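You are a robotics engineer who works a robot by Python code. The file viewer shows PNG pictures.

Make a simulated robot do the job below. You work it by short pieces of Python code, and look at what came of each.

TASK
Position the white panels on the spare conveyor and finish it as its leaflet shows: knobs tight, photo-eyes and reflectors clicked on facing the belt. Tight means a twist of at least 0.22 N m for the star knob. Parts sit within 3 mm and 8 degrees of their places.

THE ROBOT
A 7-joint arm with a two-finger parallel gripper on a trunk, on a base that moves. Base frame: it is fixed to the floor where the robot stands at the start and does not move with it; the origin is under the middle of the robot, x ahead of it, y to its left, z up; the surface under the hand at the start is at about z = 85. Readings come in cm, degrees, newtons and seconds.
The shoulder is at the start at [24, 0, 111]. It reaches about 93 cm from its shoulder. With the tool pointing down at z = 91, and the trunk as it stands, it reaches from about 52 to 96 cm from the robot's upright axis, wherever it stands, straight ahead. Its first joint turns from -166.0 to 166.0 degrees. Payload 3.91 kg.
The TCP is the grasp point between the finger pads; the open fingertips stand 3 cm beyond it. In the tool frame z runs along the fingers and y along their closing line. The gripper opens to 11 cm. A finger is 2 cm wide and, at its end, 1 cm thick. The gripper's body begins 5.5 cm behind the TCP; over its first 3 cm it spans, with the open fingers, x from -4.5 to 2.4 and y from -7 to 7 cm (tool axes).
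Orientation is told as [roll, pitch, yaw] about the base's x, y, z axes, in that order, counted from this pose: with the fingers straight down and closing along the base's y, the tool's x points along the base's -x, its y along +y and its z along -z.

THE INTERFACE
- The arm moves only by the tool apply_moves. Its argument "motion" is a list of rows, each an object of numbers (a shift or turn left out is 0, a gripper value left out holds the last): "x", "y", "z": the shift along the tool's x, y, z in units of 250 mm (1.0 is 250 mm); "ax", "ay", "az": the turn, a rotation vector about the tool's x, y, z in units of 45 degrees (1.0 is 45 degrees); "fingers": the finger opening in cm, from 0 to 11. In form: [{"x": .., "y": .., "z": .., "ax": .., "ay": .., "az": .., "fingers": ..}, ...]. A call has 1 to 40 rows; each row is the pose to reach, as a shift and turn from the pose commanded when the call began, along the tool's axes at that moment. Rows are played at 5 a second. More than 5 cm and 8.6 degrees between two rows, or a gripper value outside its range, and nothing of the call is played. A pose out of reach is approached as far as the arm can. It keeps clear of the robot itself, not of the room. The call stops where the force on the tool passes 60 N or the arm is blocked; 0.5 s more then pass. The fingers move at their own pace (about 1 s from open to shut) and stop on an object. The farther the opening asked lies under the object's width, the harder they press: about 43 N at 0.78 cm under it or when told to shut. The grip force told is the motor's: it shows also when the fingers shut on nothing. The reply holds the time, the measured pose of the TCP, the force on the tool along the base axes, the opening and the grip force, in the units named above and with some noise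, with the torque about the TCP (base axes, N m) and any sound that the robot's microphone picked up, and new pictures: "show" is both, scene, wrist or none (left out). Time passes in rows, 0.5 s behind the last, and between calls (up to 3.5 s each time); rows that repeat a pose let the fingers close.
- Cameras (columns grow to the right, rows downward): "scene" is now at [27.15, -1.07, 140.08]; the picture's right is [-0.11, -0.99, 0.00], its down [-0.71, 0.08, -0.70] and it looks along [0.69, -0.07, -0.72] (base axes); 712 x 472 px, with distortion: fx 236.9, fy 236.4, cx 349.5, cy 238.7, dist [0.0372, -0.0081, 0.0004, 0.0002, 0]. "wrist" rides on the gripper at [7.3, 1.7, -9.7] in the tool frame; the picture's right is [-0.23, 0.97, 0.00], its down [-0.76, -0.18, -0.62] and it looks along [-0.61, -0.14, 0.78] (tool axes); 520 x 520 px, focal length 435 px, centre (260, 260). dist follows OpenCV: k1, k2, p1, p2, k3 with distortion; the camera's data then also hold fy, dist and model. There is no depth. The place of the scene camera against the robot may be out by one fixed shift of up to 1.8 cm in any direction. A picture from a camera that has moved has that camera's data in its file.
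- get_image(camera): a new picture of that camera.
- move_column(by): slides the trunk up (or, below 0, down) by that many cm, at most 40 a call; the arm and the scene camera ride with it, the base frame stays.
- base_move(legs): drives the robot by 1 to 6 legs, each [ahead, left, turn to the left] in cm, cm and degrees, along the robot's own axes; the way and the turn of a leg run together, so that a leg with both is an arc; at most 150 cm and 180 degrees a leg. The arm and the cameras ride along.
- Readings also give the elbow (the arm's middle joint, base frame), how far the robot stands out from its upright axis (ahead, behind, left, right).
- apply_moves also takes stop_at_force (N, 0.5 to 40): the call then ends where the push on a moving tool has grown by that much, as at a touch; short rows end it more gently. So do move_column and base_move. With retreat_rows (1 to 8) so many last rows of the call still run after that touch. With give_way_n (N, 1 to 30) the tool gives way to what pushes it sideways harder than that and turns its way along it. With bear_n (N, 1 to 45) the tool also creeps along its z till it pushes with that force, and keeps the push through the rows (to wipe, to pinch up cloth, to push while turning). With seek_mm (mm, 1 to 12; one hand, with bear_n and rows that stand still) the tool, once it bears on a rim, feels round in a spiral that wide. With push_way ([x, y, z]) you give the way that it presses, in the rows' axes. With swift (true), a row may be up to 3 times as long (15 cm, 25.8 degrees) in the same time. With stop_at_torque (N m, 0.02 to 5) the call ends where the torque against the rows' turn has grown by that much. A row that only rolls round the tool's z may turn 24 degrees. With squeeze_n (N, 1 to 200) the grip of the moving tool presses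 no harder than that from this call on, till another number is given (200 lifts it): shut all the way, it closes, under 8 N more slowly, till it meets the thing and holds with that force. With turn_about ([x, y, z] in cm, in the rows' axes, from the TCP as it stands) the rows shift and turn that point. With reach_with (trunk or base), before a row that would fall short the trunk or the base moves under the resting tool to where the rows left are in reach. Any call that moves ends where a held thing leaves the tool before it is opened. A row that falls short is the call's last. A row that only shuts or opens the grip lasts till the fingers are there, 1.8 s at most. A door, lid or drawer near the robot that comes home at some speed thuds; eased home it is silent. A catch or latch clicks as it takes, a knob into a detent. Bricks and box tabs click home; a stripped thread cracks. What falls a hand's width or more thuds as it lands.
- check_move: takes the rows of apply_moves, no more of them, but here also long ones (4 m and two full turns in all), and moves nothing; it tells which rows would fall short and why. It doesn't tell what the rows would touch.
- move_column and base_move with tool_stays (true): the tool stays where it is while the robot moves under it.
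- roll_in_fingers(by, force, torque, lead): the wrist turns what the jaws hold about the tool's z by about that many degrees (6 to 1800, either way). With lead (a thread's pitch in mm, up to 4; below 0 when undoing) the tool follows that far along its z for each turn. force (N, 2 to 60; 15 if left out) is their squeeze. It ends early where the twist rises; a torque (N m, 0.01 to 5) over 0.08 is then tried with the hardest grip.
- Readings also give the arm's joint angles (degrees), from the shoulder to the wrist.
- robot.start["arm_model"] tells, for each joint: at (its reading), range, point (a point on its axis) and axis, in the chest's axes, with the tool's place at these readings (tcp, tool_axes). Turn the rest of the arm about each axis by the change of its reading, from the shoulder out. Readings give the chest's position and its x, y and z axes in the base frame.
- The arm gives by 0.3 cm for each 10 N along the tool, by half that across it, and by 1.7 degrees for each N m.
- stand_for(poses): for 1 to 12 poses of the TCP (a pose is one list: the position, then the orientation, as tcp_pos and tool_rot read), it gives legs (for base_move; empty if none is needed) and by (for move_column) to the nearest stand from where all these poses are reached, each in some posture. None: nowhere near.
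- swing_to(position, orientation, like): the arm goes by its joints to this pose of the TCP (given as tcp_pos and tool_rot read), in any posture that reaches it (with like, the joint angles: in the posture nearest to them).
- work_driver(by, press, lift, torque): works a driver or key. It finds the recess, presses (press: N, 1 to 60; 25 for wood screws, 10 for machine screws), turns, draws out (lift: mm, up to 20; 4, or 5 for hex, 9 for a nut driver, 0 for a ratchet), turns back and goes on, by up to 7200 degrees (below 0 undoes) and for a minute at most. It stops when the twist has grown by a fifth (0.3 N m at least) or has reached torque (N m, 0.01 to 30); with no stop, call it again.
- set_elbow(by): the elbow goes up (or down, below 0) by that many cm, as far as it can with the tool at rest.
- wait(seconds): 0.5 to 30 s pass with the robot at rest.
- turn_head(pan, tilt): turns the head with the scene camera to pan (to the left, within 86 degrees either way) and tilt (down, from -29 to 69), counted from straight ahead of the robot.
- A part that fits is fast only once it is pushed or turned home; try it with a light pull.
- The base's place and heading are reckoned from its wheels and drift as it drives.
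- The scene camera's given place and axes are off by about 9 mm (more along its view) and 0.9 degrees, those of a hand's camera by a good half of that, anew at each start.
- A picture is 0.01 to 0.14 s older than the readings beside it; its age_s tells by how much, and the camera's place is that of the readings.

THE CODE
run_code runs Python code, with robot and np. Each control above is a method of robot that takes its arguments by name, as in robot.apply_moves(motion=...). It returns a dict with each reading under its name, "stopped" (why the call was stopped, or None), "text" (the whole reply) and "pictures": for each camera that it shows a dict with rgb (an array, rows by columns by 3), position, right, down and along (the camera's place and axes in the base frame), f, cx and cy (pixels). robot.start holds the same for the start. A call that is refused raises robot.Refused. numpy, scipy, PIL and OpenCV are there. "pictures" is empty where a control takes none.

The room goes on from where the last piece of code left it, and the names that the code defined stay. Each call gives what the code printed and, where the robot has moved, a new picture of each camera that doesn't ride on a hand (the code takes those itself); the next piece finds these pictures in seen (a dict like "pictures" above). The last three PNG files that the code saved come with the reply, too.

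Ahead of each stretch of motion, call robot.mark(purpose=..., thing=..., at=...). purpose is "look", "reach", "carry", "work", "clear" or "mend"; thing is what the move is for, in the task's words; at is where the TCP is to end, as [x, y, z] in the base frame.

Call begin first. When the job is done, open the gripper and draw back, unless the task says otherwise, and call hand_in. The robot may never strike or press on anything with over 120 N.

Request:
begin()

```text
The code runs in /workdir/runs/start0.
time: 0.0
tcp_pos: [47.76, -46.63, 115.9]
tool_rot: [0.0, 0.0, 0.0]
force: [-0.4, -0.5, -0.3]
moment: [0.04, 0.0, -0.01]
grip_width: 11.02
finger_force: 0.0
joint angles: [17.3, 110.7, 73.8, 84.3, 70.0, 107.1, 72.4]
elbow: [54.75, -13.11, 124.62]
trunk travel left (down, up): [-62.5, 5.7]
robot x, y, heading: [0.15, 0.07, 0.0]
stands out: [61.7, 34.0, 34.0, 53.6]
chest position: [13.98, -0.09, 110.94]
chest axes: [[1.0, 0.0, 0.0], [0.0, 1.0, 0.0], [0.0, 0.0, 1.0]]
head pan, tilt: [-6.0, 45.8]
at 0 s; pictures: scene
```

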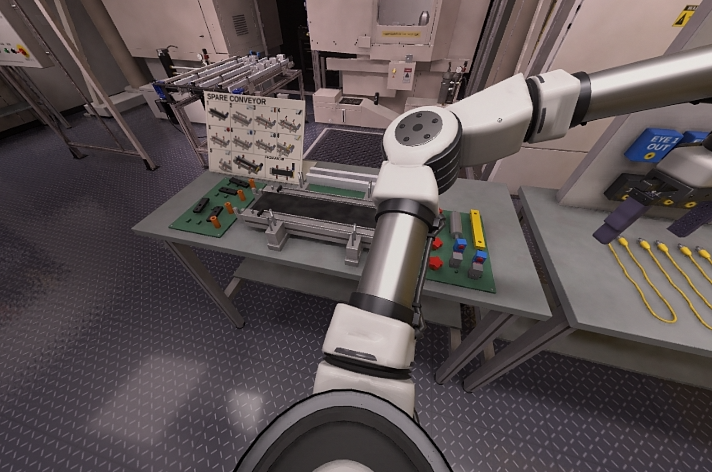

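```python
import cv2, os
from PIL import Image
print(os.getcwd())
s=robot.start
for k,v in s.items():
    if k not in('pictures',): print(k, v)
print(s['pictures'].keys())
for k,p in s['pictures'].items():
    print({a:b for a,b in p.items() if a!='rgb'})
r=robot.get_image(camera='scene'); 
p=r['pictures']['scene']
im=Image.fromarray(p['rgb']); 
im.crop((150,70,520,310)).resize((1480,960),Image.LANCZOS).save('a.png')
r2=robot.get_image(camera='wrist'); Image.fromarray(r2['pictures']['wrist']['rgb']).save('w.png')
print({a:b for a,b in r2['pictures']['wrist'].items() if a!='rgb'})
print([m for m in dir(robot) if not m.startswith('_')])
```

```text
/workdir/runs/start0
stopped None
text time: 0.0
tcp_pos: [47.76, -46.63, 115.9]
tool_rot: [0.0, 0.0, 0.0]
force: [-0.4, -0.5, -0.3]
moment: [0.04, 0.0, -0.01]
grip_width: 11.02
finger_force: 0.0
joint angles: [17.3, 110.7, 73.8, 84.3, 70.0, 107.1, 72.4]
elbow: [54.75, -13.11, 124.62]
trunk travel left (down, up): [-62.5, 5.7]
robot x, y, heading: [0.15, 0.07, 0.0]
stands out: [61.7, 34.0, 34.0, 53.6]
chest position: [13.98, -0.09, 110.94]
chest axes: [[1.0, 0.0, 0.0], [0.0, 1.0, 0.0], [0.0, 0.0, 1.0]]
head pan, tilt: [-6.0, 45.8]
time 0.0
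tcp_pos [47.76, -46.63, 115.9]
tool_rot [0.0, 0.0, 0.0]
force [-0.4, -0.5, -0.3]
moment [0.04, 0.0, -0.01]
grip_width 11.02
finger_force 0.0
joint angles [17.3, 110.7, 73.8, 84.3, 70.0, 107.1, 72.4]
elbow [54.75, -13.11, 124.62]
trunk travel left (down, up) [-62.5, 5.7]
robot x, y, heading [0.15, 0.07, 0.0]
stands out [61.7, 34.0, 34.0, 53.6]
chest position [13.98, -0.09, 110.94]
chest axes [[1.0, 0.0, 0.0], [0.0, 1.0, 0.0], [0.0, 0.0, 1.0]]
head pan, tilt [-6.0, 45.8]
arm_model {'at': [17.27, 110.74, 73.82, 84.28, 70.02, 107.14, 72.43], 'range': [[-164.0, 164.0], [-66.0, 124.0], [-147.0, 147.0], [2.0, 147.0], [-164.0, 164.0], [-115.0, 115.0], [-172.0, 172.0]], 'point': [[10.0, 0.0, 10.0], [10.0, 0.0, 0.0], [19.64, -3.0, 3.82], [40.81, -13.13, 13.67], [40.76, -24.28, 18.21], [33.69, -46.59, 25.43], [33.69, -46.59, 18.43]], 'axis': [[0.0, 0.0, -1.0], [-0.2968, -0.9549, 0.0], [0.893, -0.2776, 0.3541], [0.242, -0.3671, -0.8982], [-0.2885, -0.911, 0.2946], [0.9533, -0.3019, -0.0001], [-0.0001, 0.0, -1.0]], 'slides': [False, False, False, False, False, False, False], 'tcp': [33.69, -46.59, 4.93], 'tool_axes': [[-1.0, 0.0, 0.0001], [0.0, 1.0, 0.0], [-0.0001, 0.0, -1.0]]}
dict_keys(['scene', 'wrist'])
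{'position': array([ 27.15,  -1.07, 140.08]), 'right': array([-0.1051, -0.9945,  0.    ]), 'down': array([-0.7132,  0.0753, -0.6969]), 'along': array([ 0.6931, -0.0732, -0.7172]), 'f': 236.9, 'cx': 349.5, 'cy': 238.7, 'fy': 236.4, 'dist': array([ 0.0372, -0.0081,  0.0004,  0.0002,  0.    ]), 'model': 'radial', 'age_s': 0.025}
{'position': array([ 40.34, -44.84, 125.55]), 'right': array([0.2272, 0.9738, 0.0016]), 'down': array([ 0.7623, -0.1789,  0.6219]), 'along': array([ 0.6059, -0.1401, -0.7831]), 'f': 434.8, 'cx': 260.0, 'cy': 260.0, 'age_s': 0.028}
{'position': array([ 40.34, -44.84, 125.55]), 'right': array([0.2272, 0.9738, 0.0016]), 'down': array([ 0.7623, -0.1789,  0.6219]), 'along': array([ 0.6059, -0.1401, -0.7831]), 'f': 434.8, 'cx': 260.0, 'cy': 260.0, 'age_s': 0.028}
['Refused', 'start']
at 0 s; pictures: a.png, w.png
```

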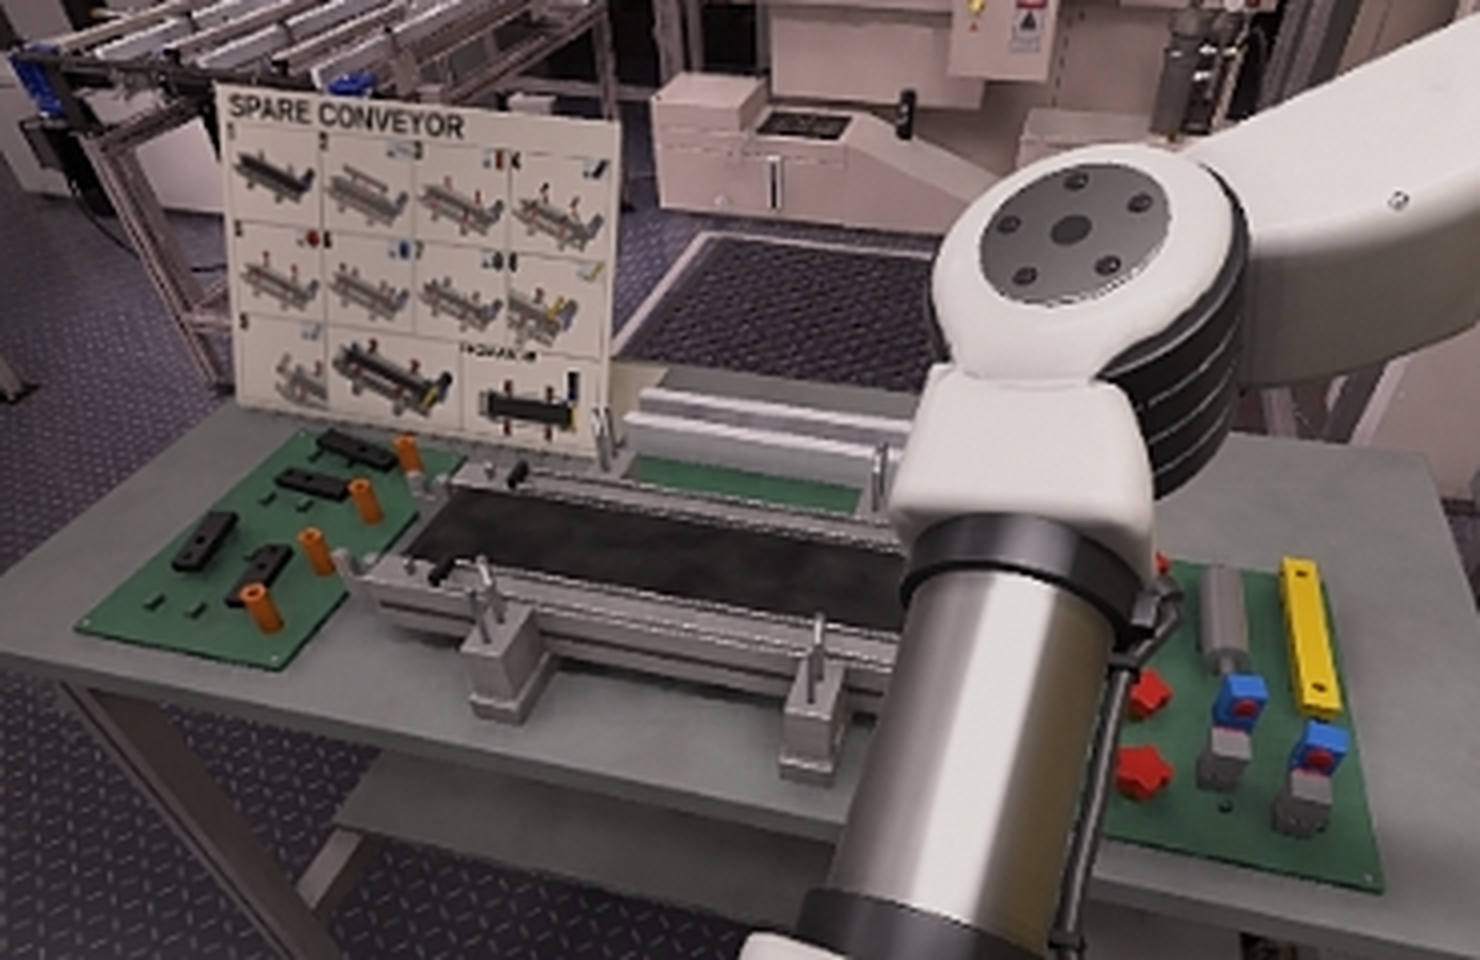

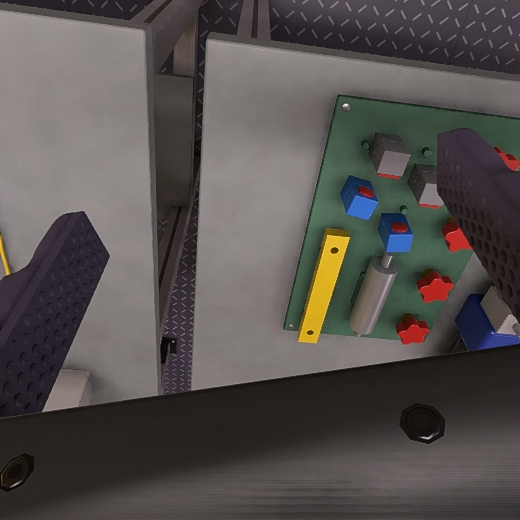

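```python
from scipy.spatial.transform import Rotation as Rot
import pickle
R0=np.diag([-1.,1,-1])
def Rm(rpy): return Rot.from_euler('xyz',rpy,degrees=True).as_matrix()@R0
def rpy_of(R): return Rot.from_matrix(R@R0.T).as_euler('xyz',degrees=True)
def ray(p,uv):
    u,v=uv
    if 'dist' in p and p['dist'] is not None:
        K=np.array([[p['f'],0,p['cx']],[0,p.get('fy',p['f']),p['cy']],[0,0,1.]])
        x,y=cv2.undistortPoints(np.array([[[u,v]]],float),K,np.array(p['dist'],float))[0,0]
    else: x,y=(u-p['cx'])/p['f'],(v-p['cy'])/p['f']
    d=x*np.array(p['right'])+y*np.array(p['down'])+np.array(p['along'])
    return np.array(p['position'],float),d/np.linalg.norm(d)
def onz(p,uv,z):
    o,d=ray(p,uv); return o+d*(z-o[2])/d[2]
def proj(p,X):
    X=np.atleast_2d(X)-np.array(p['position'])
    c=np.stack([X@p['right'],X@p['down'],X@p['along']],1)
    if 'dist' in p and p['dist'] is not None:
        K=np.array([[p['f'],0,p['cx']],[0,p.get('fy',p['f']),p['cy']],[0,0,1.]])
        return cv2.projectPoints(c,np.zeros(3),np.zeros(3),K,np.array(p['dist'],float))[0][:,0]
    return np.stack([p['cx']+p['f']*c[:,0]/c[:,2],p['cy']+p['f']*c[:,1]/c[:,2]],1)
def tri(obs):
    A=np.zeros((3,3));b=np.zeros(3)
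    for p,uv in obs:
        o,d=ray(p,uv);M=np.eye(3)-np.outer(d,d);A+=M;b+=M@o
    X=np.linalg.solve(A,b)
    return X,[np.round(proj(p,X)[0]-np.array(uv),1) for p,uv in obs]
PICS={}
def snap(cam,name=None,n=4):
    rs=[robot.get_image(camera=cam) for _ in range(n)]
    ps=[r['pictures'][cam] for r in rs]
    p=dict(ps[-1]); p['rgb']=np.mean([q['rgb'].astype(float) for q in ps],0).round().astype(np.uint8)
    for k in('position','right','down','along'): p[k]=np.mean([q[k] for q in ps],0)
    if 'tcp_pos' in rs[-1]:
        p['tcp']=np.mean([r['tcp_pos'] for r in rs],0); p['rot']=np.array(rs[-1]['tool_rot'])
    if name:
        PICS[name]=p; pickle.dump(p,open(f'pic_{name}.pk','wb'))
    return p
def crop(p,box,fn,s=4,grid=True,rot180=False,pts=None,gamma=1.0,step=None):
    x0,y0,x1,y1=[int(round(b)) for b in box]
    img=p['rgb']
    if gamma!=1: img=(255*(img/255.)**gamma).astype(np.uint8)
    M=np.array([[s,0,-x0*s+(s-1)/2],[0,s,-y0*s+(s-1)/2]],float)
    a=cv2.warpAffine(img,M,(int((x1-x0)*s),int((y1-y0)*s)),flags=cv2.INTER_CUBIC)
    if grid:
        st=step or (10 if s>=6 else 20 if s>=3 else 50)
        for u in range((x0//st+1)*st,x1,st):
            X=int((u-x0)*s+(s-1)/2); cv2.line(a,(X,0),(X,8),(255,255,0),1); cv2.putText(a,str(u),(X-12,20),0,0.4,(255,255,0),1)
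            for v in range((y0//st+1)*st,y1,st):
                Y=int((v-y0)*s+(s-1)/2); cv2.circle(a,(X,Y),1,(0,255,255),-1)
        for v in range((y0//st+1)*st,y1,st):
            Y=int((v-y0)*s+(s-1)/2); cv2.line(a,(0,Y),(8,Y),(255,255,0),1); cv2.putText(a,str(v),(10,Y+4),0,0.4,(255,255,0),1)
    if pts is not None:
        for u,v in pts:
            cv2.drawMarker(a,(int(round((u-x0)*s+(s-1)/2)),int(round((v-y0)*s+(s-1)/2))),(255,0,255),cv2.MARKER_CROSS,9,1)
    if rot180: a=a[::-1,::-1]
    if fn: Image.fromarray(np.ascontiguousarray(a)).save(fn)
    return a
S0=snap('scene','S0',12); W0=snap('wrist','W0',4)
print(r.keys())
crop(S0,(198,85,312,190),'a.png',s=10,grid=False)
crop(S0,(160,160,390,280),'b.png',s=6)
for n,uv in dict(leafBL=(209,171),leafBR=(302,184),tableFL=(132,229),tableFR=(551,316),matFL=(169,226),matFR=(495,292),post1=(275,250),post2=(352,265),yellow=(478,228)).items(): print(n,onz(S0,uv,85).round(1))
print(tri([(S0,(495,292)),(W0,(339,96))]))
print(tri([(S0,(479.5,241.5)),(W0,(334,250))]))
print(tri([(S0,(475,213)),(W0,(310,332))]))
```

```text
dict_keys(['stopped', 'text', 'taken', 'pictures'])
leafBL [128.4  50.5  85. ]
leafBR [114.1   9.6  85. ]
tableFL [92.4 64.1 85. ]
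tableFR [ 49.3 -52.3  85. ]
matFL [92.7 53.  85. ]
matFR [ 56.9 -42.7  85. ]
post1 [78.  16.7 85. ]
post2 [69.6 -6.3 85. ]
yellow [ 80.8 -50.1  85. ]
(array([ 54.6568277 , -40.74243678,  87.47882628]), [array([1.8, 3.2]), array([3.4, 9.2])])
(array([ 69.82121861, -43.41288488,  89.46442251]), [array([0.6, 3. ]), array([2. , 7.9])])
(array([ 82.12011398, -47.97361521,  89.39286179]), [array([0.1, 3. ]), array([1.3, 7.8])])
at 0 s; pictures: a.png, b.png
```

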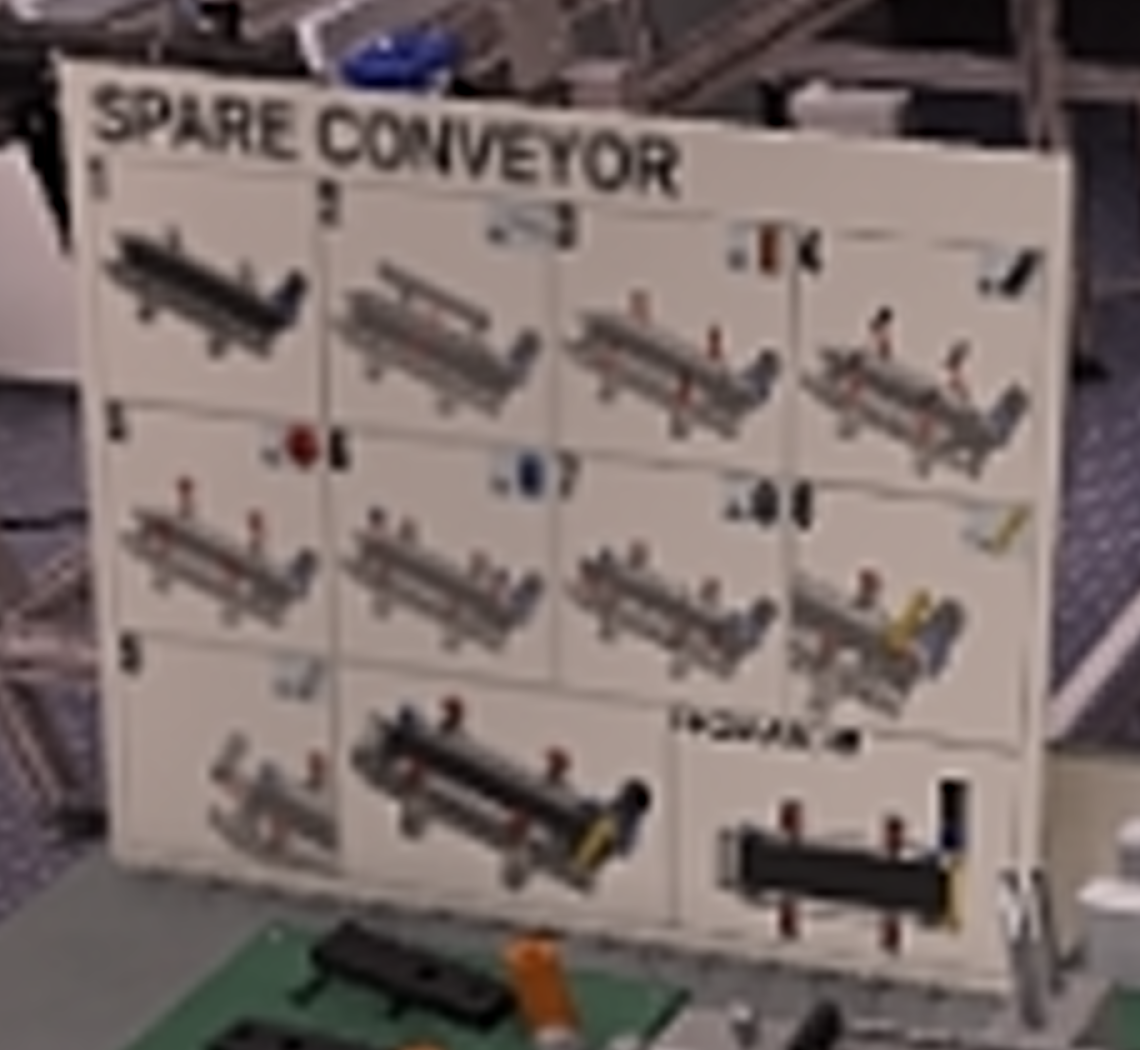

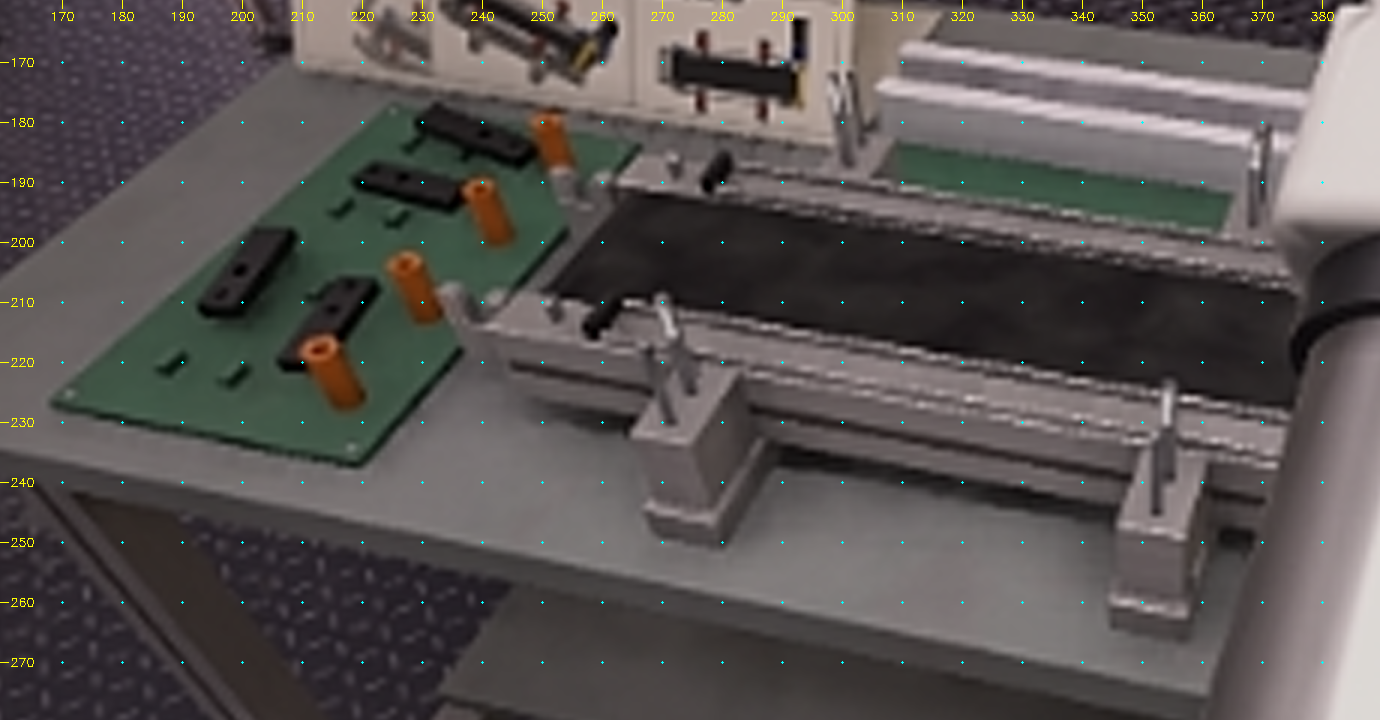

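```python
AM=s['arm_model']
AX=np.array(AM['axis'],float); AX/=np.linalg.norm(AX,axis=1)[:,None]; PT=np.array(AM['point'],float); Q0=np.array(AM['at']); QR=np.array(AM['range'])
def fk(q,allp=False):
    R=np.eye(3);t=np.zeros(3);pts=[];axs=[]
    for i in range(7):
        pts.append(R@PT[i]+t);axs.append(R@AX[i])
        Ri=Rot.from_rotvec(AX[i]*np.radians(q[i]-Q0[i])).as_matrix()
        t=R@(PT[i]-Ri@PT[i])+t; R=R@Ri
    p=R@np.array(AM['tcp'])+t; Rt=R@np.array(AM['tool_axes']).T
    return (p,Rt,np.array(pts),np.array(axs)) if allp else (p,Rt)
print(fk([0,90,0,0,0,0,0],True))
n_=np.array([0.938,-0.347,0]);u_=np.array([0.347,0.938,0])
def nu(X): return np.array([X@n_,X@u_,X[2]]).round(1)
print('mat corner wrist',onz(W0,(339,96),85.3), 'scene',onz(S0,(495,292),85.3))
print('table corner wrist',onz(W0,(207,38),85), 'scene',onz(S0,(551,316),85))
print('table edge wrist',onz(W0,(519,77),85))
for n,(uv,z) in dict(bar1=((239,182),87.5),bar2=((229,190),87.5),bar3=((201,204),87.5),bar4=((214,213),87.5),sp1=((251,180),90),sp2=((240,191),90),sp3=((227,203),90),sp4=((213,217),90),
    studNL=((274,225),92),pinNL=((271,230),92),studNR=((353,245),92),studFL=((301,187),92),studFR=((369,197),92),pan1L=((306,174),91),pan2L=((310,167),91),
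    rollN=((235,208),92),rollF=((254,189),92),yel1=((475,213),87),yel2=((479.5,241.5),87),refl1=((456,257),89),refl2=((477,268),89),knob=((436,262),88),leafBL=((209,171),85),leafBR=((302,184),85)).items(): print(n,nu(onz(S0,uv,z)))
crop(S0,(400,170,560,320),'a.png',s=7)
crop(W0,(270,80,520,360),'b.png',s=4)
```

```text
(array([ 1.02502599e+02,  1.64488950e-03, -4.68883619e-03]), array([[-6.56407996e-05,  4.24707497e-05,  1.00000000e+00],
       [-2.18355650e-05,  9.99999999e-01, -4.24721833e-05],
       [-1.00000000e+00, -2.18383527e-05, -6.56398722e-05]]), array([[ 1.00000000e+01,  0.00000000e+00,  1.00000000e+01],
       [ 1.00000000e+01,  0.00000000e+00,  0.00000000e+00],
       [ 2.07945349e+01, -2.82829457e-03, -2.82833377e-03],
       [ 4.60006453e+01,  2.52770218e-03,  3.52708261e+00],
       [ 5.75107764e+01, -1.05550529e-03, -1.86481772e-03],
       [ 8.20025989e+01,  3.18287936e-03, -4.90454291e-03],
       [ 8.90025989e+01,  2.21823450e-03, -5.15269791e-03]]), array([[ 0.00000000e+00,  0.00000000e+00, -1.00000000e+00],
       [ 6.66855805e-05, -9.99999998e-01,  0.00000000e+00],
       [ 1.00000000e+00,  2.88422091e-05, -1.03548462e-05],
       [-1.08173936e-05, -9.99999998e-01,  6.28637694e-05],
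       [ 9.99999998e-01, -1.21930846e-05,  6.81938560e-05],
       [-3.78033714e-05, -9.99999999e-01, -2.07867279e-05],
       [ 9.99999997e-01, -4.24721831e-05, -6.56398718e-05]]))
mat corner wrist [ 54.56871095 -40.71321767  85.3       ] scene [ 56.74549252 -42.43787299  85.3       ]
table corner wrist [ 47.30166346 -51.00851636  85.        ] scene [ 49.34902294 -52.34134415  85.        ]
table edge wrist [ 56.67034784 -24.82454724  85.        ]
bar1 [95.1 71.5 87.5]
bar2 [89.2 72.1 87.5]
bar3 [79.1 76.4 87.5]
bar4 [75.9 68.9 87.5]
sp1 [94.3 64.9 90. ]
sp2 [86.7 64.9 90. ]
sp3 [79.2 65.2 90. ]
sp4 [71.7 65.1 90. ]
studNL [71.1 43.2 92. ]
pinNL [68.9 43.1 92. ]
studNR [69.  18.4 92. ]
studFL [91.9 43.1 92. ]
studFR [92.  18.4 92. ]
pan1L [102.2  45.4  91. ]
pan2L [107.7  45.8  91. ]
rollN [75.4 58.9 92. ]
rollF [86.6 58.6 92. ]
yel1 [ 98.6 -17.8  87. ]
yel2 [ 84.5 -17.7  87. ]
refl1 [74.4 -9.8 89. ]
refl2 [ 71.8 -14.9  89. ]
knob [72.  -4.7 88. ]
leafBL [102.9  92.   85. ]
leafBR [103.7  48.6  85. ]
at 0 s; pictures: a.png, b.png
```

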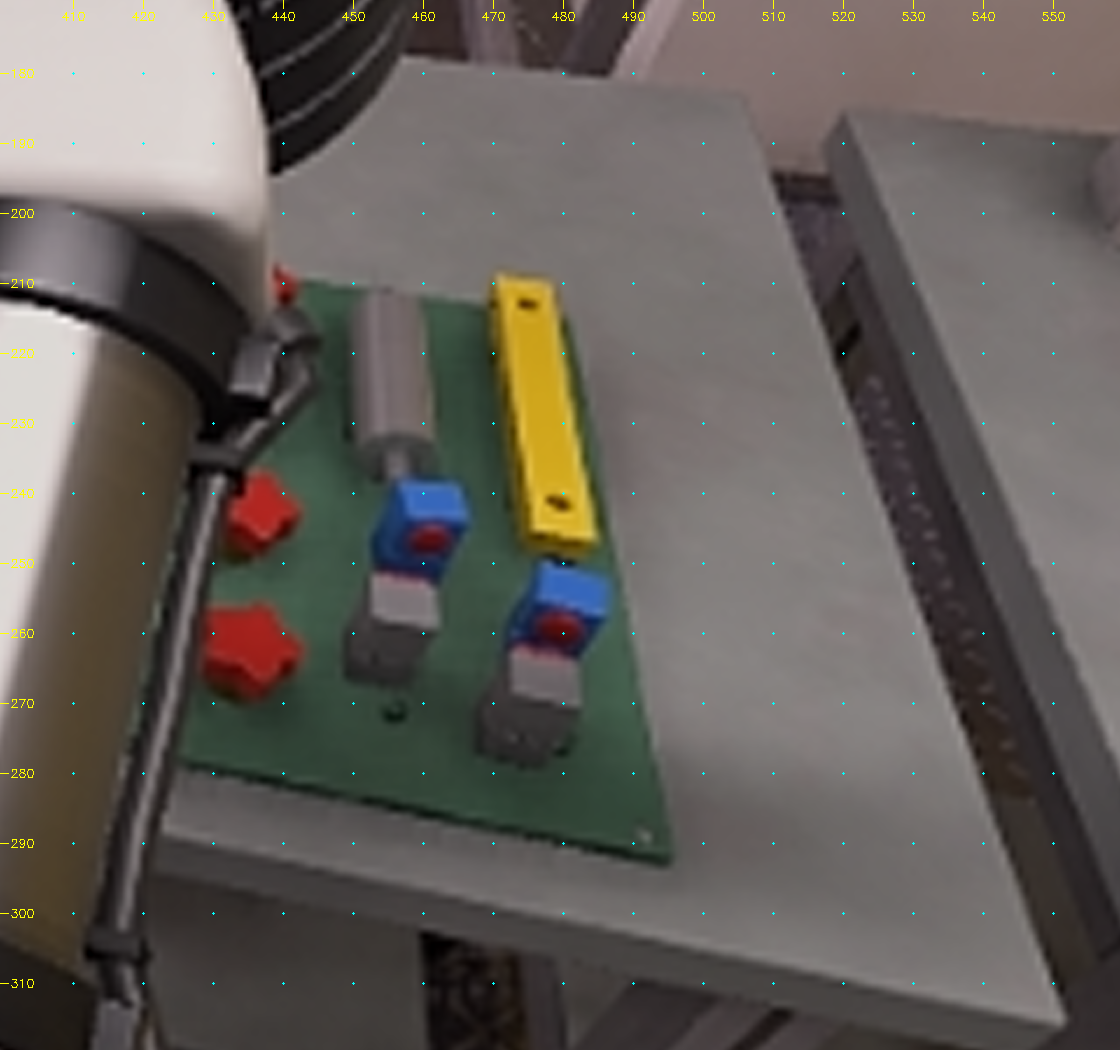

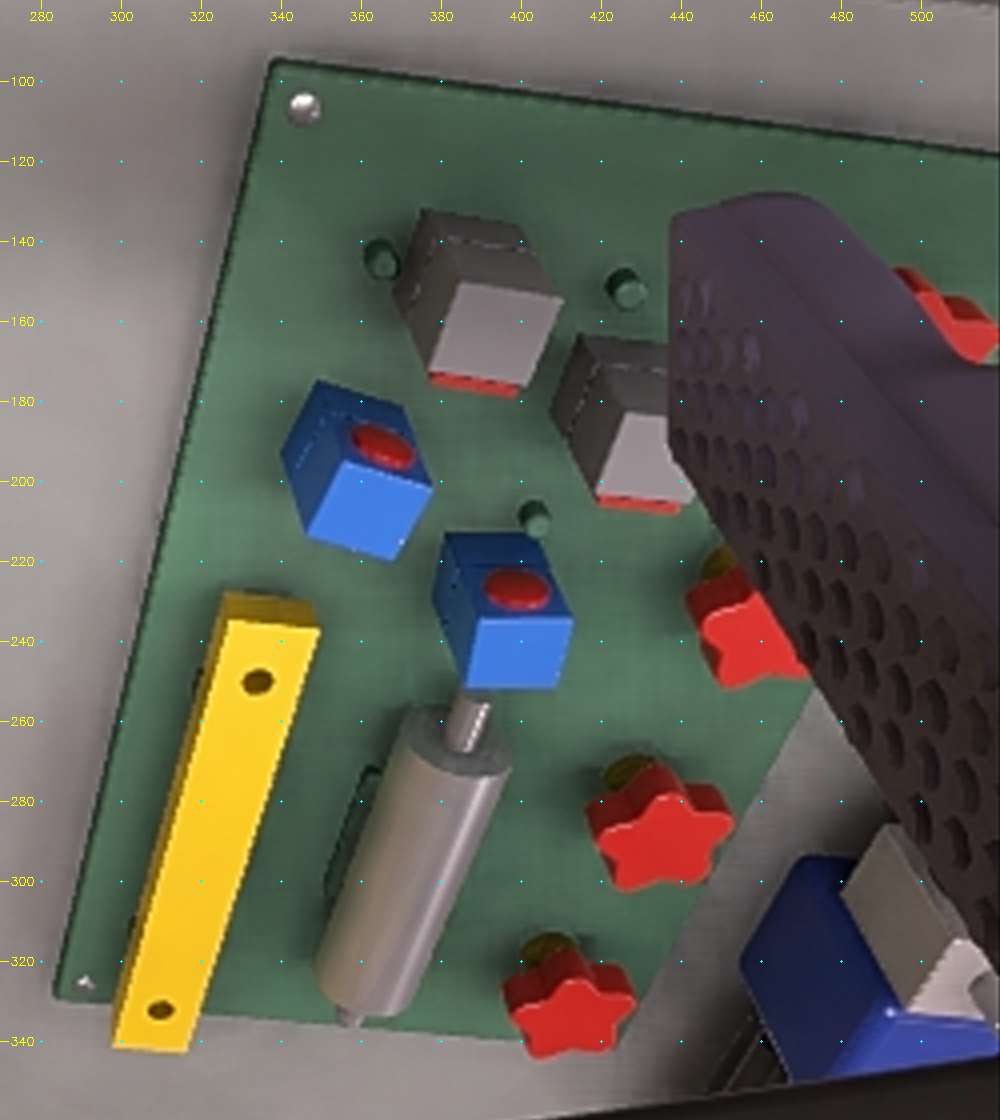

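```python
def P(n,u,z): return n*n_+u*u_+np.array([0,0,z])
poses=[]
for (n,u,z,yaw) in [(105,29,92,90),(105,29,104,90),(93,71,89,90),(93,71,102,0),(77,76,89,0),(89,-16,89,0),(89,-16,104,0),(67,18,98,0),(67,43,98,0),(67,18,108,0),(70,-14,90,0),(96,-4,90,0)]:
    poses.append(list(P(n,u,z).round(1))+[0,0,yaw-20])
r=robot.stand_for(poses=poses); print(r)
for q4 in (2,20,40,60,120,130,140,147):
    p,R,pts,axs=fk([0,90,0,q4,0,0,0],True); print(q4,np.linalg.norm(pts[5]-pts[1]).round(1))
```

```text
{'stopped': None, 'text': 'legs: [[37.5, 15.0, 0.0], [0.0, 0.0, -15.0]]\nby: -20.0', 'legs': [[37.5, 15.0, 0.0], [0.0, 0.0, -15.0]], 'by': -20.0, 'pictures': {}}
2 72.1
20 72.1
40 70.1
60 65.9
120 42.1
130 36.8
140 31.3
147 27.2
at 0 s; pictures: scene
```

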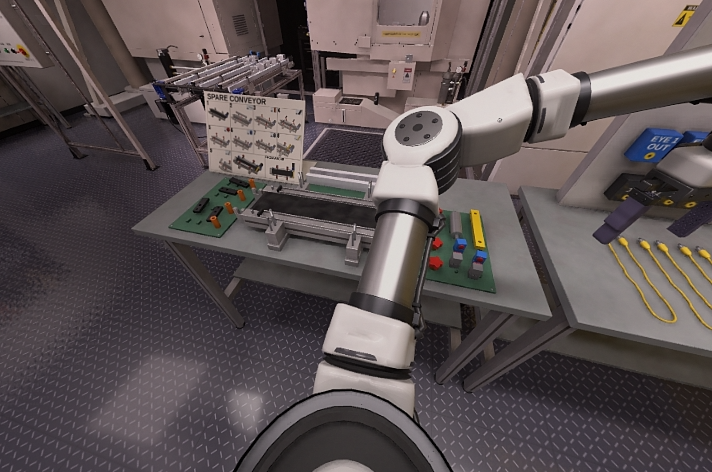

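```python
tgt=P(15.5,28,0); th=np.radians(-20)
V=np.array([[np.sin(th)/th,-(1-np.cos(th))/th],[(1-np.cos(th))/th,np.sin(th)/th]])
al=np.linalg.solve(V,tgt[:2]-[0.15,0.07]); print(tgt,al)
hand=tgt+Rot.from_euler('z',-20,degrees=True).apply([47.6,-46.7,115.9])
robot.mark(purpose='reach',thing='white panels',at=[float(x) for x in hand.round(1)])
r=robot.base_move(legs=[[float(al[0]),float(al[1]),-20.0]]); print(r['text'])
S1=snap('scene','S1',12); W1=snap('wrist','W1',4)
crop(S1,(100,60,600,360),'a.png',s=3); crop(W1,(0,0,520,520),'b.png',s=2)
```

```text
[24.255  20.8855  0.    ] [20.2267513  24.81082689]
time: 2.7
tcp_pos: [52.21, -39.49, 115.85]
tool_rot: [0.0, 0.0, -20.0]
force: [-0.4, -0.4, -0.7]
moment: [-0.02, 0.01, -0.04]
grip_width: 11.02
finger_force: 0.1
joint angles: [17.3, 110.7, 73.8, 84.3, 70.0, 107.1, 72.4]
elbow: [70.39, -10.43, 124.69]
trunk travel left (down, up): [-62.5, 5.7]
robot x, y, heading: [23.13, 20.6, -20.2]
stands out: [61.7, 34.0, 34.0, 53.6]
chest position: [36.43, 15.93, 110.99]
chest axes: [[0.9398, -0.3417, 0.0001], [0.3417, 0.9398, 0.0002], [-0.0002, -0.0002, 1.0]]
head pan, tilt: [-6.0, 45.8]
at 3 s; pictures: scene, a.png, b.png
```

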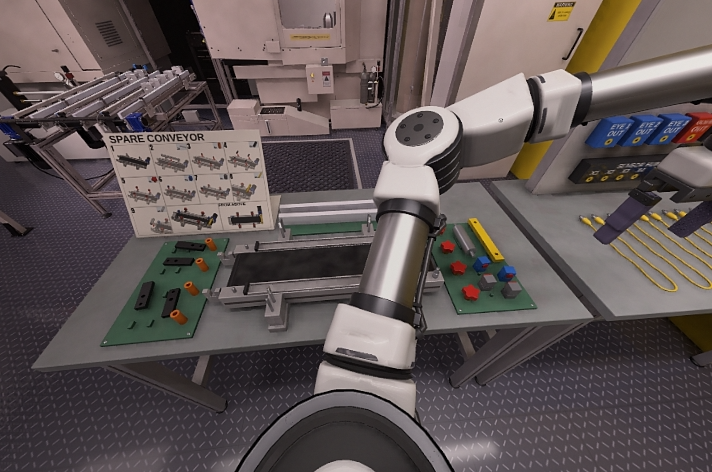

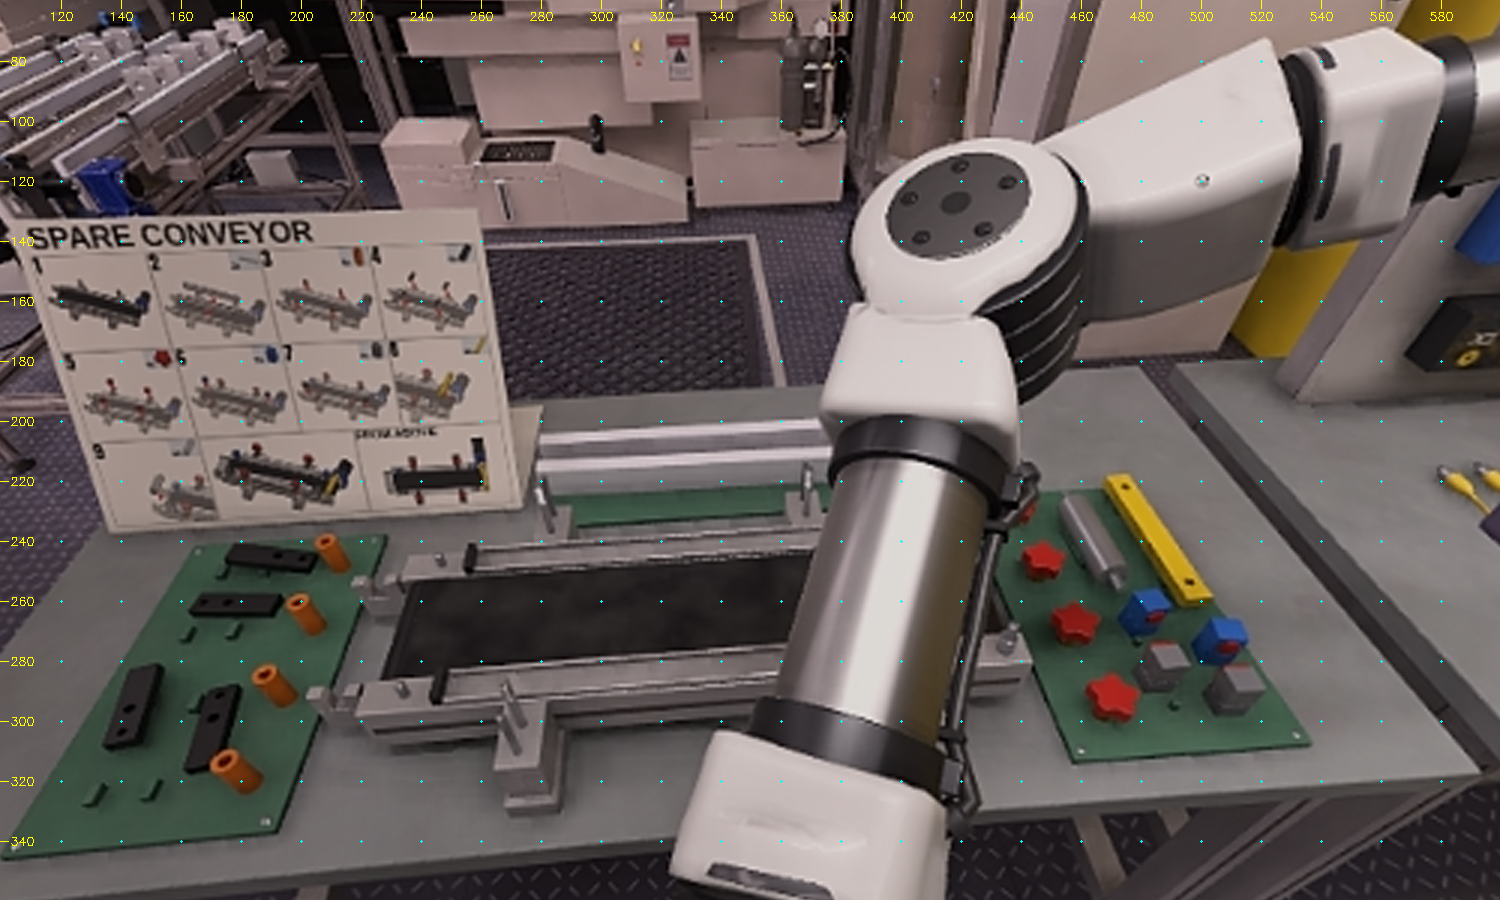

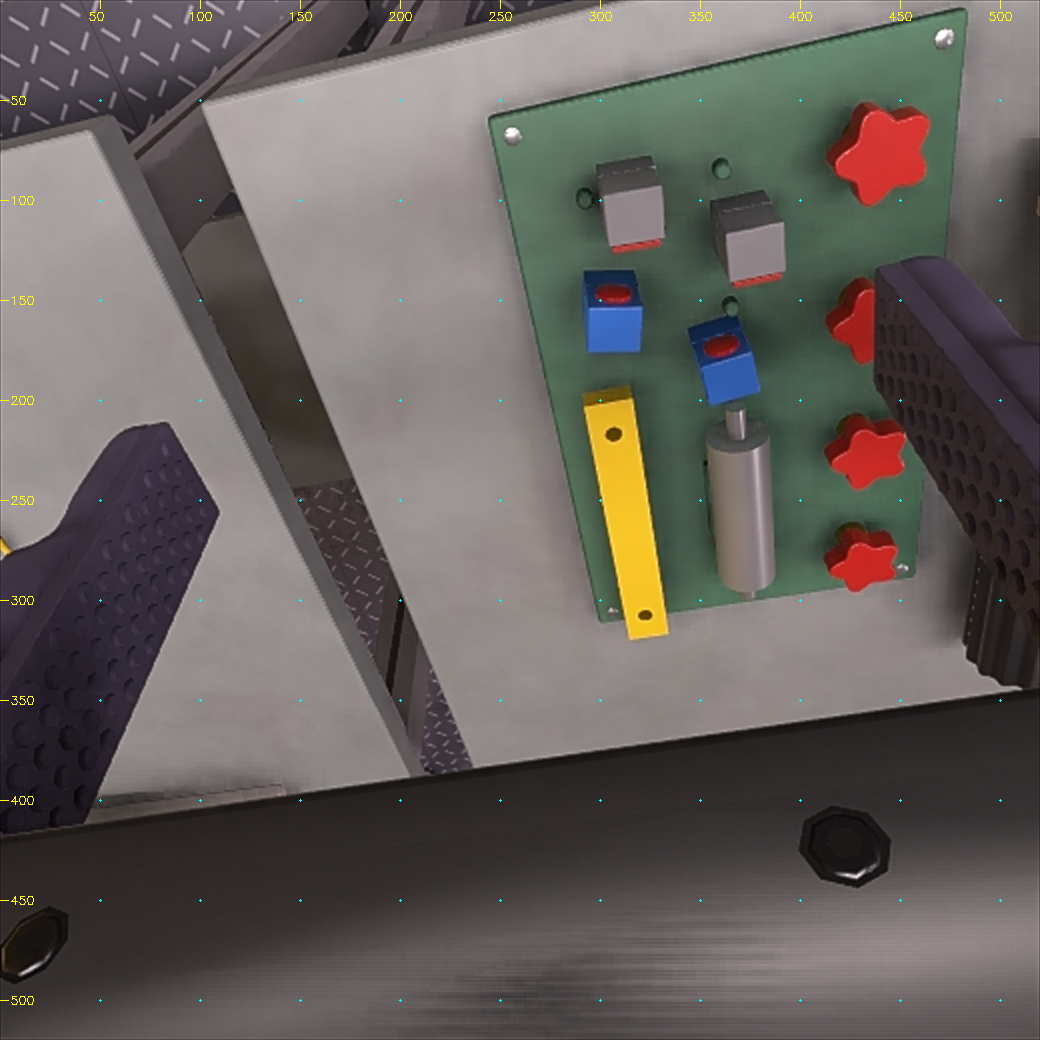

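```python
from scipy.spatial.transform import Slerp
RT=Rot.from_euler('z',-20,degrees=True).as_matrix()   # bench frame (n,u,z) -> base frame
def toT(p):
    q=dict(p)
    for k in('position','right','down','along'): q[k]=RT.T@np.array(p[k],float)
    return q
for i in range(4):
    p=robot.get_image(camera='wrist')['pictures']['wrist']; print(p['position'],p['right'],p['along'])
def camR(p):
    M=np.stack([p['right'],p['down'],p['along']],1); U,_,Vt=np.linalg.svd(M); return U@Vt
for p,t,ro in ((W0,[47.76,-46.63,115.9],[0,0,0]),(W1,[52.21,-39.49,115.85],[0,0,-20])):
    R=Rm(ro); print(R.T@(p['position']-np.array(t)), (R.T@camR(p)).round(4).T)
print(robot.get_image(camera='wrist')['text'])
S0T,S1T,W0T,W1T=map(toT,(S0,S1,W0,W1))
for nme,a,b in (('leafTL',(204,91),(104,132.5)),('leafTR',(305,100.5),(258.5,129)),('leafBL',(209,171),(135.5,237)),('leafBR',(302,184),(272,229.5)),('studNLtop',(270,209),(268.5,286)),('pan1L',(306,174),(278,215))):
    print(nme,tri([(S0T,a),(S1T,b)]))
print(tri([(W0T,(345.5,106.5)),(W1T,(256,67.5))]),tri([(W0T,(334,250)),(W1T,(306.5,217))]),tri([(W0T,(310,332)),(W1T,(322.5,307.5))]))
```

```text
[ 45.81 -35.42 125.56] [5.464e-01 8.376e-01 3.000e-04] [ 0.5221 -0.3403 -0.782 ]
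[ 45.81 -35.42 125.56] [5.464e-01 8.376e-01 3.000e-04] [ 0.5221 -0.3403 -0.782 ]
[ 45.81 -35.42 125.56] [5.464e-01 8.376e-01 3.000e-04] [ 0.5221 -0.3403 -0.782 ]
[ 45.81 -35.42 125.56] [5.464e-01 8.376e-01 3.000e-04] [ 0.5221 -0.3403 -0.782 ]
[ 7.42  1.79 -9.65] [[-0.2272  0.9738 -0.0016]
 [-0.7624 -0.1789 -0.6219]
 [-0.6059 -0.1401  0.7831]]
[ 7.40605476  1.63562005 -9.71      ] [[-2.270e-01  9.739e-01 -3.000e-04]
 [-7.616e-01 -1.777e-01 -6.232e-01]
 [-6.070e-01 -1.412e-01  7.820e-01]]
taken
leafTL (array([ 96.53900104,  70.88875916, 119.14915873]), [array([ 1.2, -1.9]), array([-1.4,  3.1])])
leafTR (array([104.74039278,  42.37856177, 116.31437113]), [array([ 0.2, -0.8]), array([-0.2,  1. ])])
leafBL (array([95.61251056, 81.94469764, 91.08701066]), [array([ 1.9, -0.9]), array([-2.7,  2. ])])
leafBR (array([96.19272109, 44.12408879, 90.48830389]), [array([ 0., -0.]), array([-0.1,  0. ])])
studNLtop (array([ 67.31849818,  38.88035638, 102.36581843]), [array([ 1.7, -1.3]), array([-1.9,  2.5])])
pan1L (array([96.05302553, 41.45620652, 95.55210075]), [array([ 0.8, -1. ]), array([-0.8,  1.5])])
(array([ 64.18489864, -20.01666745,  90.62449528]), [array([ 0.9, -2.3]), array([0.1, 2.6])]) (array([ 76.85964225, -18.39237733,  92.844582  ]), [array([ 0.3, -1.2]), array([0. , 1.3])]) (array([ 88.08789674, -18.5616287 ,  93.11988657]), [array([ 0.1, -0.5]), array([0. , 0.5])])
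at 3 s; pictures: none, as the robot has not moved
```

```python
def RY(yaw,pitch=0,roll=0): return Rm([roll,pitch,yaw])     # tool orientation in bench frame
CMD={'p':RT.T@np.array([52.21,-39.45,115.88]),'R':RT.T@Rm([0,0,-20]),'f':11.0}
LOG=[]; HE=[]
def meas(r): return RT.T@np.array(r['tcp_pos']), RT.T@Rm(r['tool_rot'])
def ang(Ra,Rb): return np.degrees(np.linalg.norm(Rot.from_matrix(Ra.T@Rb).as_rotvec()))
def dense(wps,p0,R0_,f0,blend):
    Pp=[np.array(p0,float)];Rr=[R0_];Ff=[f0]
    for w in wps:
        Pp.append(np.array(w[0],float)); Rr.append(w[1] if len(w)>1 and w[1] is not None else Rr[-1]); Ff.append(w[2] if len(w)>2 and w[2] is not None else Ff[-1])
    N=len(Pp)-1; sl=Slerp(np.arange(N+1),Rot.from_matrix(np.array(Rr)))
    L=[max(np.linalg.norm(Pp[i+1]-Pp[i]),1e-6) for i in range(N)]
    ts=np.linspace(0,N,N*200+1); pos=np.array([np.interp(ts,np.arange(N+1),[p[k] for p in Pp]) for k in range(3)]).T
    for i in range(1,N):
        b=blend[i-1] if isinstance(blend,(list,tuple)) else blend
        b=min(b,0.5*L[i-1],0.5*L[i])
        if b<1e-3: continue
        a0=b/L[i-1];a1=b/L[i]; A=Pp[i]+(Pp[i-1]-Pp[i])*a0; B=Pp[i]+(Pp[i+1]-Pp[i])*a1
        m=(ts>i-a0)&(ts<i+a1); tt=ts[m]; h=np.where(tt<i,0.5*(tt-(i-a0))/a0,0.5+0.5*(tt-i)/a1)[:,None]
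        pos[m]=(1-h)**2*A+2*h*(1-h)*Pp[i]+h*h*B
    return ts,pos,sl,np.array(Ff)
def plan(wps,v=4.3,w=7.8,blend=4,acc=0.3,endv=0.12,start=None):
    st=start or CMD
    ts,pos,sl,Ff=dense(wps,st['p'],st['R'],st['f'],blend); RR=sl(ts)
    da=np.degrees((RR[:-1].inv()*RR[1:]).magnitude()); dp=np.linalg.norm(np.diff(pos,axis=0),axis=1)
    sc=np.r_[0,np.cumsum(np.maximum(np.maximum(dp/v,da/w),1e-9))]; S=sc[-1]
    n=1
    while True:
        st_=np.minimum(1,np.minimum(acc*np.arange(1,n+1),endv+acc*np.arange(n-1,-1,-1)))
        if st_.sum()>=S: break
        n+=1
    ss=np.cumsum(st_)/st_.sum()*S; tt=np.clip(np.interp(ss,sc,ts),0,ts[-1])
    out=[]
    for t in tt:
        out.append((np.array([np.interp(t,ts,pos[:,k]) for k in range(3)]),sl(t).as_matrix(),float(np.interp(t,np.arange(len(Ff)),Ff))))
    return out
def rows_of(poses,st=None):
    st=st or CMD; rows=[]
    for p,R,f in poses:
        d=st['R'].T@(p-st['p'])/25.; a=np.degrees(Rot.from_matrix(st['R'].T@R).as_rotvec())/45.
        row=dict(x=float(d[0]),y=float(d[1]),z=float(d[2]),ax=float(a[0]),ay=float(a[1]),az=float(a[2]))
        if f is not None and (abs(f-st['f'])>1e-6 or any('fingers' in q for q in rows)): row['fingers']=float(np.clip(f,0,11))
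        rows.append(row)
    return rows
def report(r):
    p,R=meas(r)
    print('t',r['time'],'pos',p.round(2),'rpy',rpy_of(R).round(1),'| cmd',CMD['p'].round(2),rpy_of(CMD['R']).round(1),'| F',(RT.T@np.array(r['force'])).round(1),'M',(RT.T@np.array(r['moment'])).round(2),'grip',r['grip_width'],r['finger_force'],'| q',r['joint angles'],'trunk',r['trunk travel left (down, up)'],'stopped:',r['stopped'])
    known=('time','tcp_pos','tool_rot','force:','moment','grip_width','finger_force','joint angles','elbow','trunk','robot x','stands out','chest','head pan')
    for l in r['text'].split('\n'):
        if not l.startswith(known): print('   >>',l)
def play(poses,**kw):
    rows=rows_of(poses); r=robot.apply_moves(motion=rows,**kw); LOG.append(r)
    p,R,f=poses[-1]
    if r['stopped'] is None and 'bear_n' not in kw and 'give_way_n' not in kw: CMD.update(p=np.array(p,float),R=R)
    else:
        mp,mR=meas(r); CMD.update(p=mp); 
        if ang(mR,R)>1.5: CMD.update(R=mR)
        else: CMD.update(R=R)
    if f is not None: CMD['f']=f
    report(r); return r
def go(wps,v=4.3,w=7.8,blend=4,acc=0.3,endv=0.12,**kw): return play(plan(wps,v,w,blend,acc,endv),**kw)
def chk(wps,**k):
    ps=plan(wps,**k); print(len(ps),'rows:',robot.check_move(motion=rows_of(ps))['text'])
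def mark(purpose,thing,p): robot.mark(purpose=purpose,thing=thing,at=[float(x) for x in (RT@np.array(p,float)).round(1)])
CAMP=np.array([7.38,1.71,-9.68]); CAMR=np.array([[-0.2271,0.9738,-0.001],[-0.762,-0.1783,-0.6225],[-0.6065,-0.1406,0.7826]]).T
def virt(p,R): 
    M=R@CAMR; return dict(position=np.array(p)+R@CAMP,right=M[:,0],down=M[:,1],along=M[:,2],f=434.8,cx=260.,cy=260.)
print(CMD['p'])
for nme,(uv,z) in dict(leafBL=((135.5,237),85),leafBR=((272,229.5),85),studNL=((273,301),92),pan1L=((278,215),91),pan2L=((279,206),91),rivet=((532,305),85.4),pinR=((436,276),92),matL=((100.5,345),85.3),sp4=((175,313),90)).items(): print(nme,onz(S1T,uv,z).round(1))
print('rivet wrist',onz(W1T,(256,67.5),85.4).round(1),onz(W1T,(472,19),85.4).round(1),onz(S1T,(460,310),85.4).round(1))
o,d=ray(S1T,(104,132.5)); 
for nn in (101,104,107,110): print((o+d*(nn-o[0])/d[0]).round(1))
```

```text
[ 62.55404639 -19.21400221 115.88      ]
leafBL [103.1  88.5  85. ]
leafBR [102.2  46.1  85. ]
studNL [70.8 40.5 92. ]
pan1L [102.3  42.9  91. ]
pan2L [107.  43.  91.]
rivet [ 67.1 -22.   85.4]
pinR [73.6  1.7 92. ]
matL [68.3 78.5 85.3]
sp4 [71.5 62.2 90. ]
rivet wrist [ 65.3 -20.3  85.4] [65.7 -2.2 85.4] [67.5 -3.8 85.4]
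[101.   73.8 118.1]
[104.   76.2 117. ]
[107.   78.6 115.8]
[110.   81.1 114.7]
at 3 s; pictures: none, as the robot has not moved
```

```python
o,d=ray(S1T,(268.5,286)); print('stud top',(o+d*(71.5-o[0])/d[0]).round(1))
L1=np.array([69,12,111.]); L2=np.array([69,42,111.])
chk([(L1,RY(0))])
def wsnap(name,n=4,r=None):
    p=toT(snap('wrist',None,n)); PICS[name]=p; p['cmd']=(CMD['p'].copy(),CMD['R'].copy())
    if LOG:
        mp,mR=meas(LOG[-1]); p['meas']=(mp,mR); p['grip']=LOG[-1]['grip_width']; HE.append(np.r_[mR.T@(p['position']-mp),(mR.T@camR(p)).ravel()])
    pickle.dump(p,open(f'pic_{name}.pk','wb')); return p
def ssnap(name,n=8):
    p=toT(snap('scene',None,n)); PICS[name]=p; pickle.dump(p,open(f'pic_{name}.pk','wb')); return p
PICS['W1']=W1T; PICS['S1']=S1T
mark('look','leaflet',L1)
r=go([(L1,RY(0))])
W2=wsnap('W2'); crop(W2,(0,0,520,420),'a.png',s=2.6)
```

```text
stud top [71.5 40.4 97. ]
11 rows: every row is in reach
t 5.3 pos [ 68.99  11.94 110.96] rpy [-0.1  0.  -0. ] | cmd [ 69.  12. 111.] [0. 0. 0.] | F [ 0.   0.  -0.5] M [ 0.01 -0.02  0.  ] grip 11.02 0.2 | q [-39.7, 105.1, 62.4, 124.9, 61.2, 102.5, 87.8] trunk [-62.5, 5.7] stopped: None
   >> joints allow a turn about the tool's z of: [90.0, -270.0]
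at 5 s; pictures: scene, a.png
```

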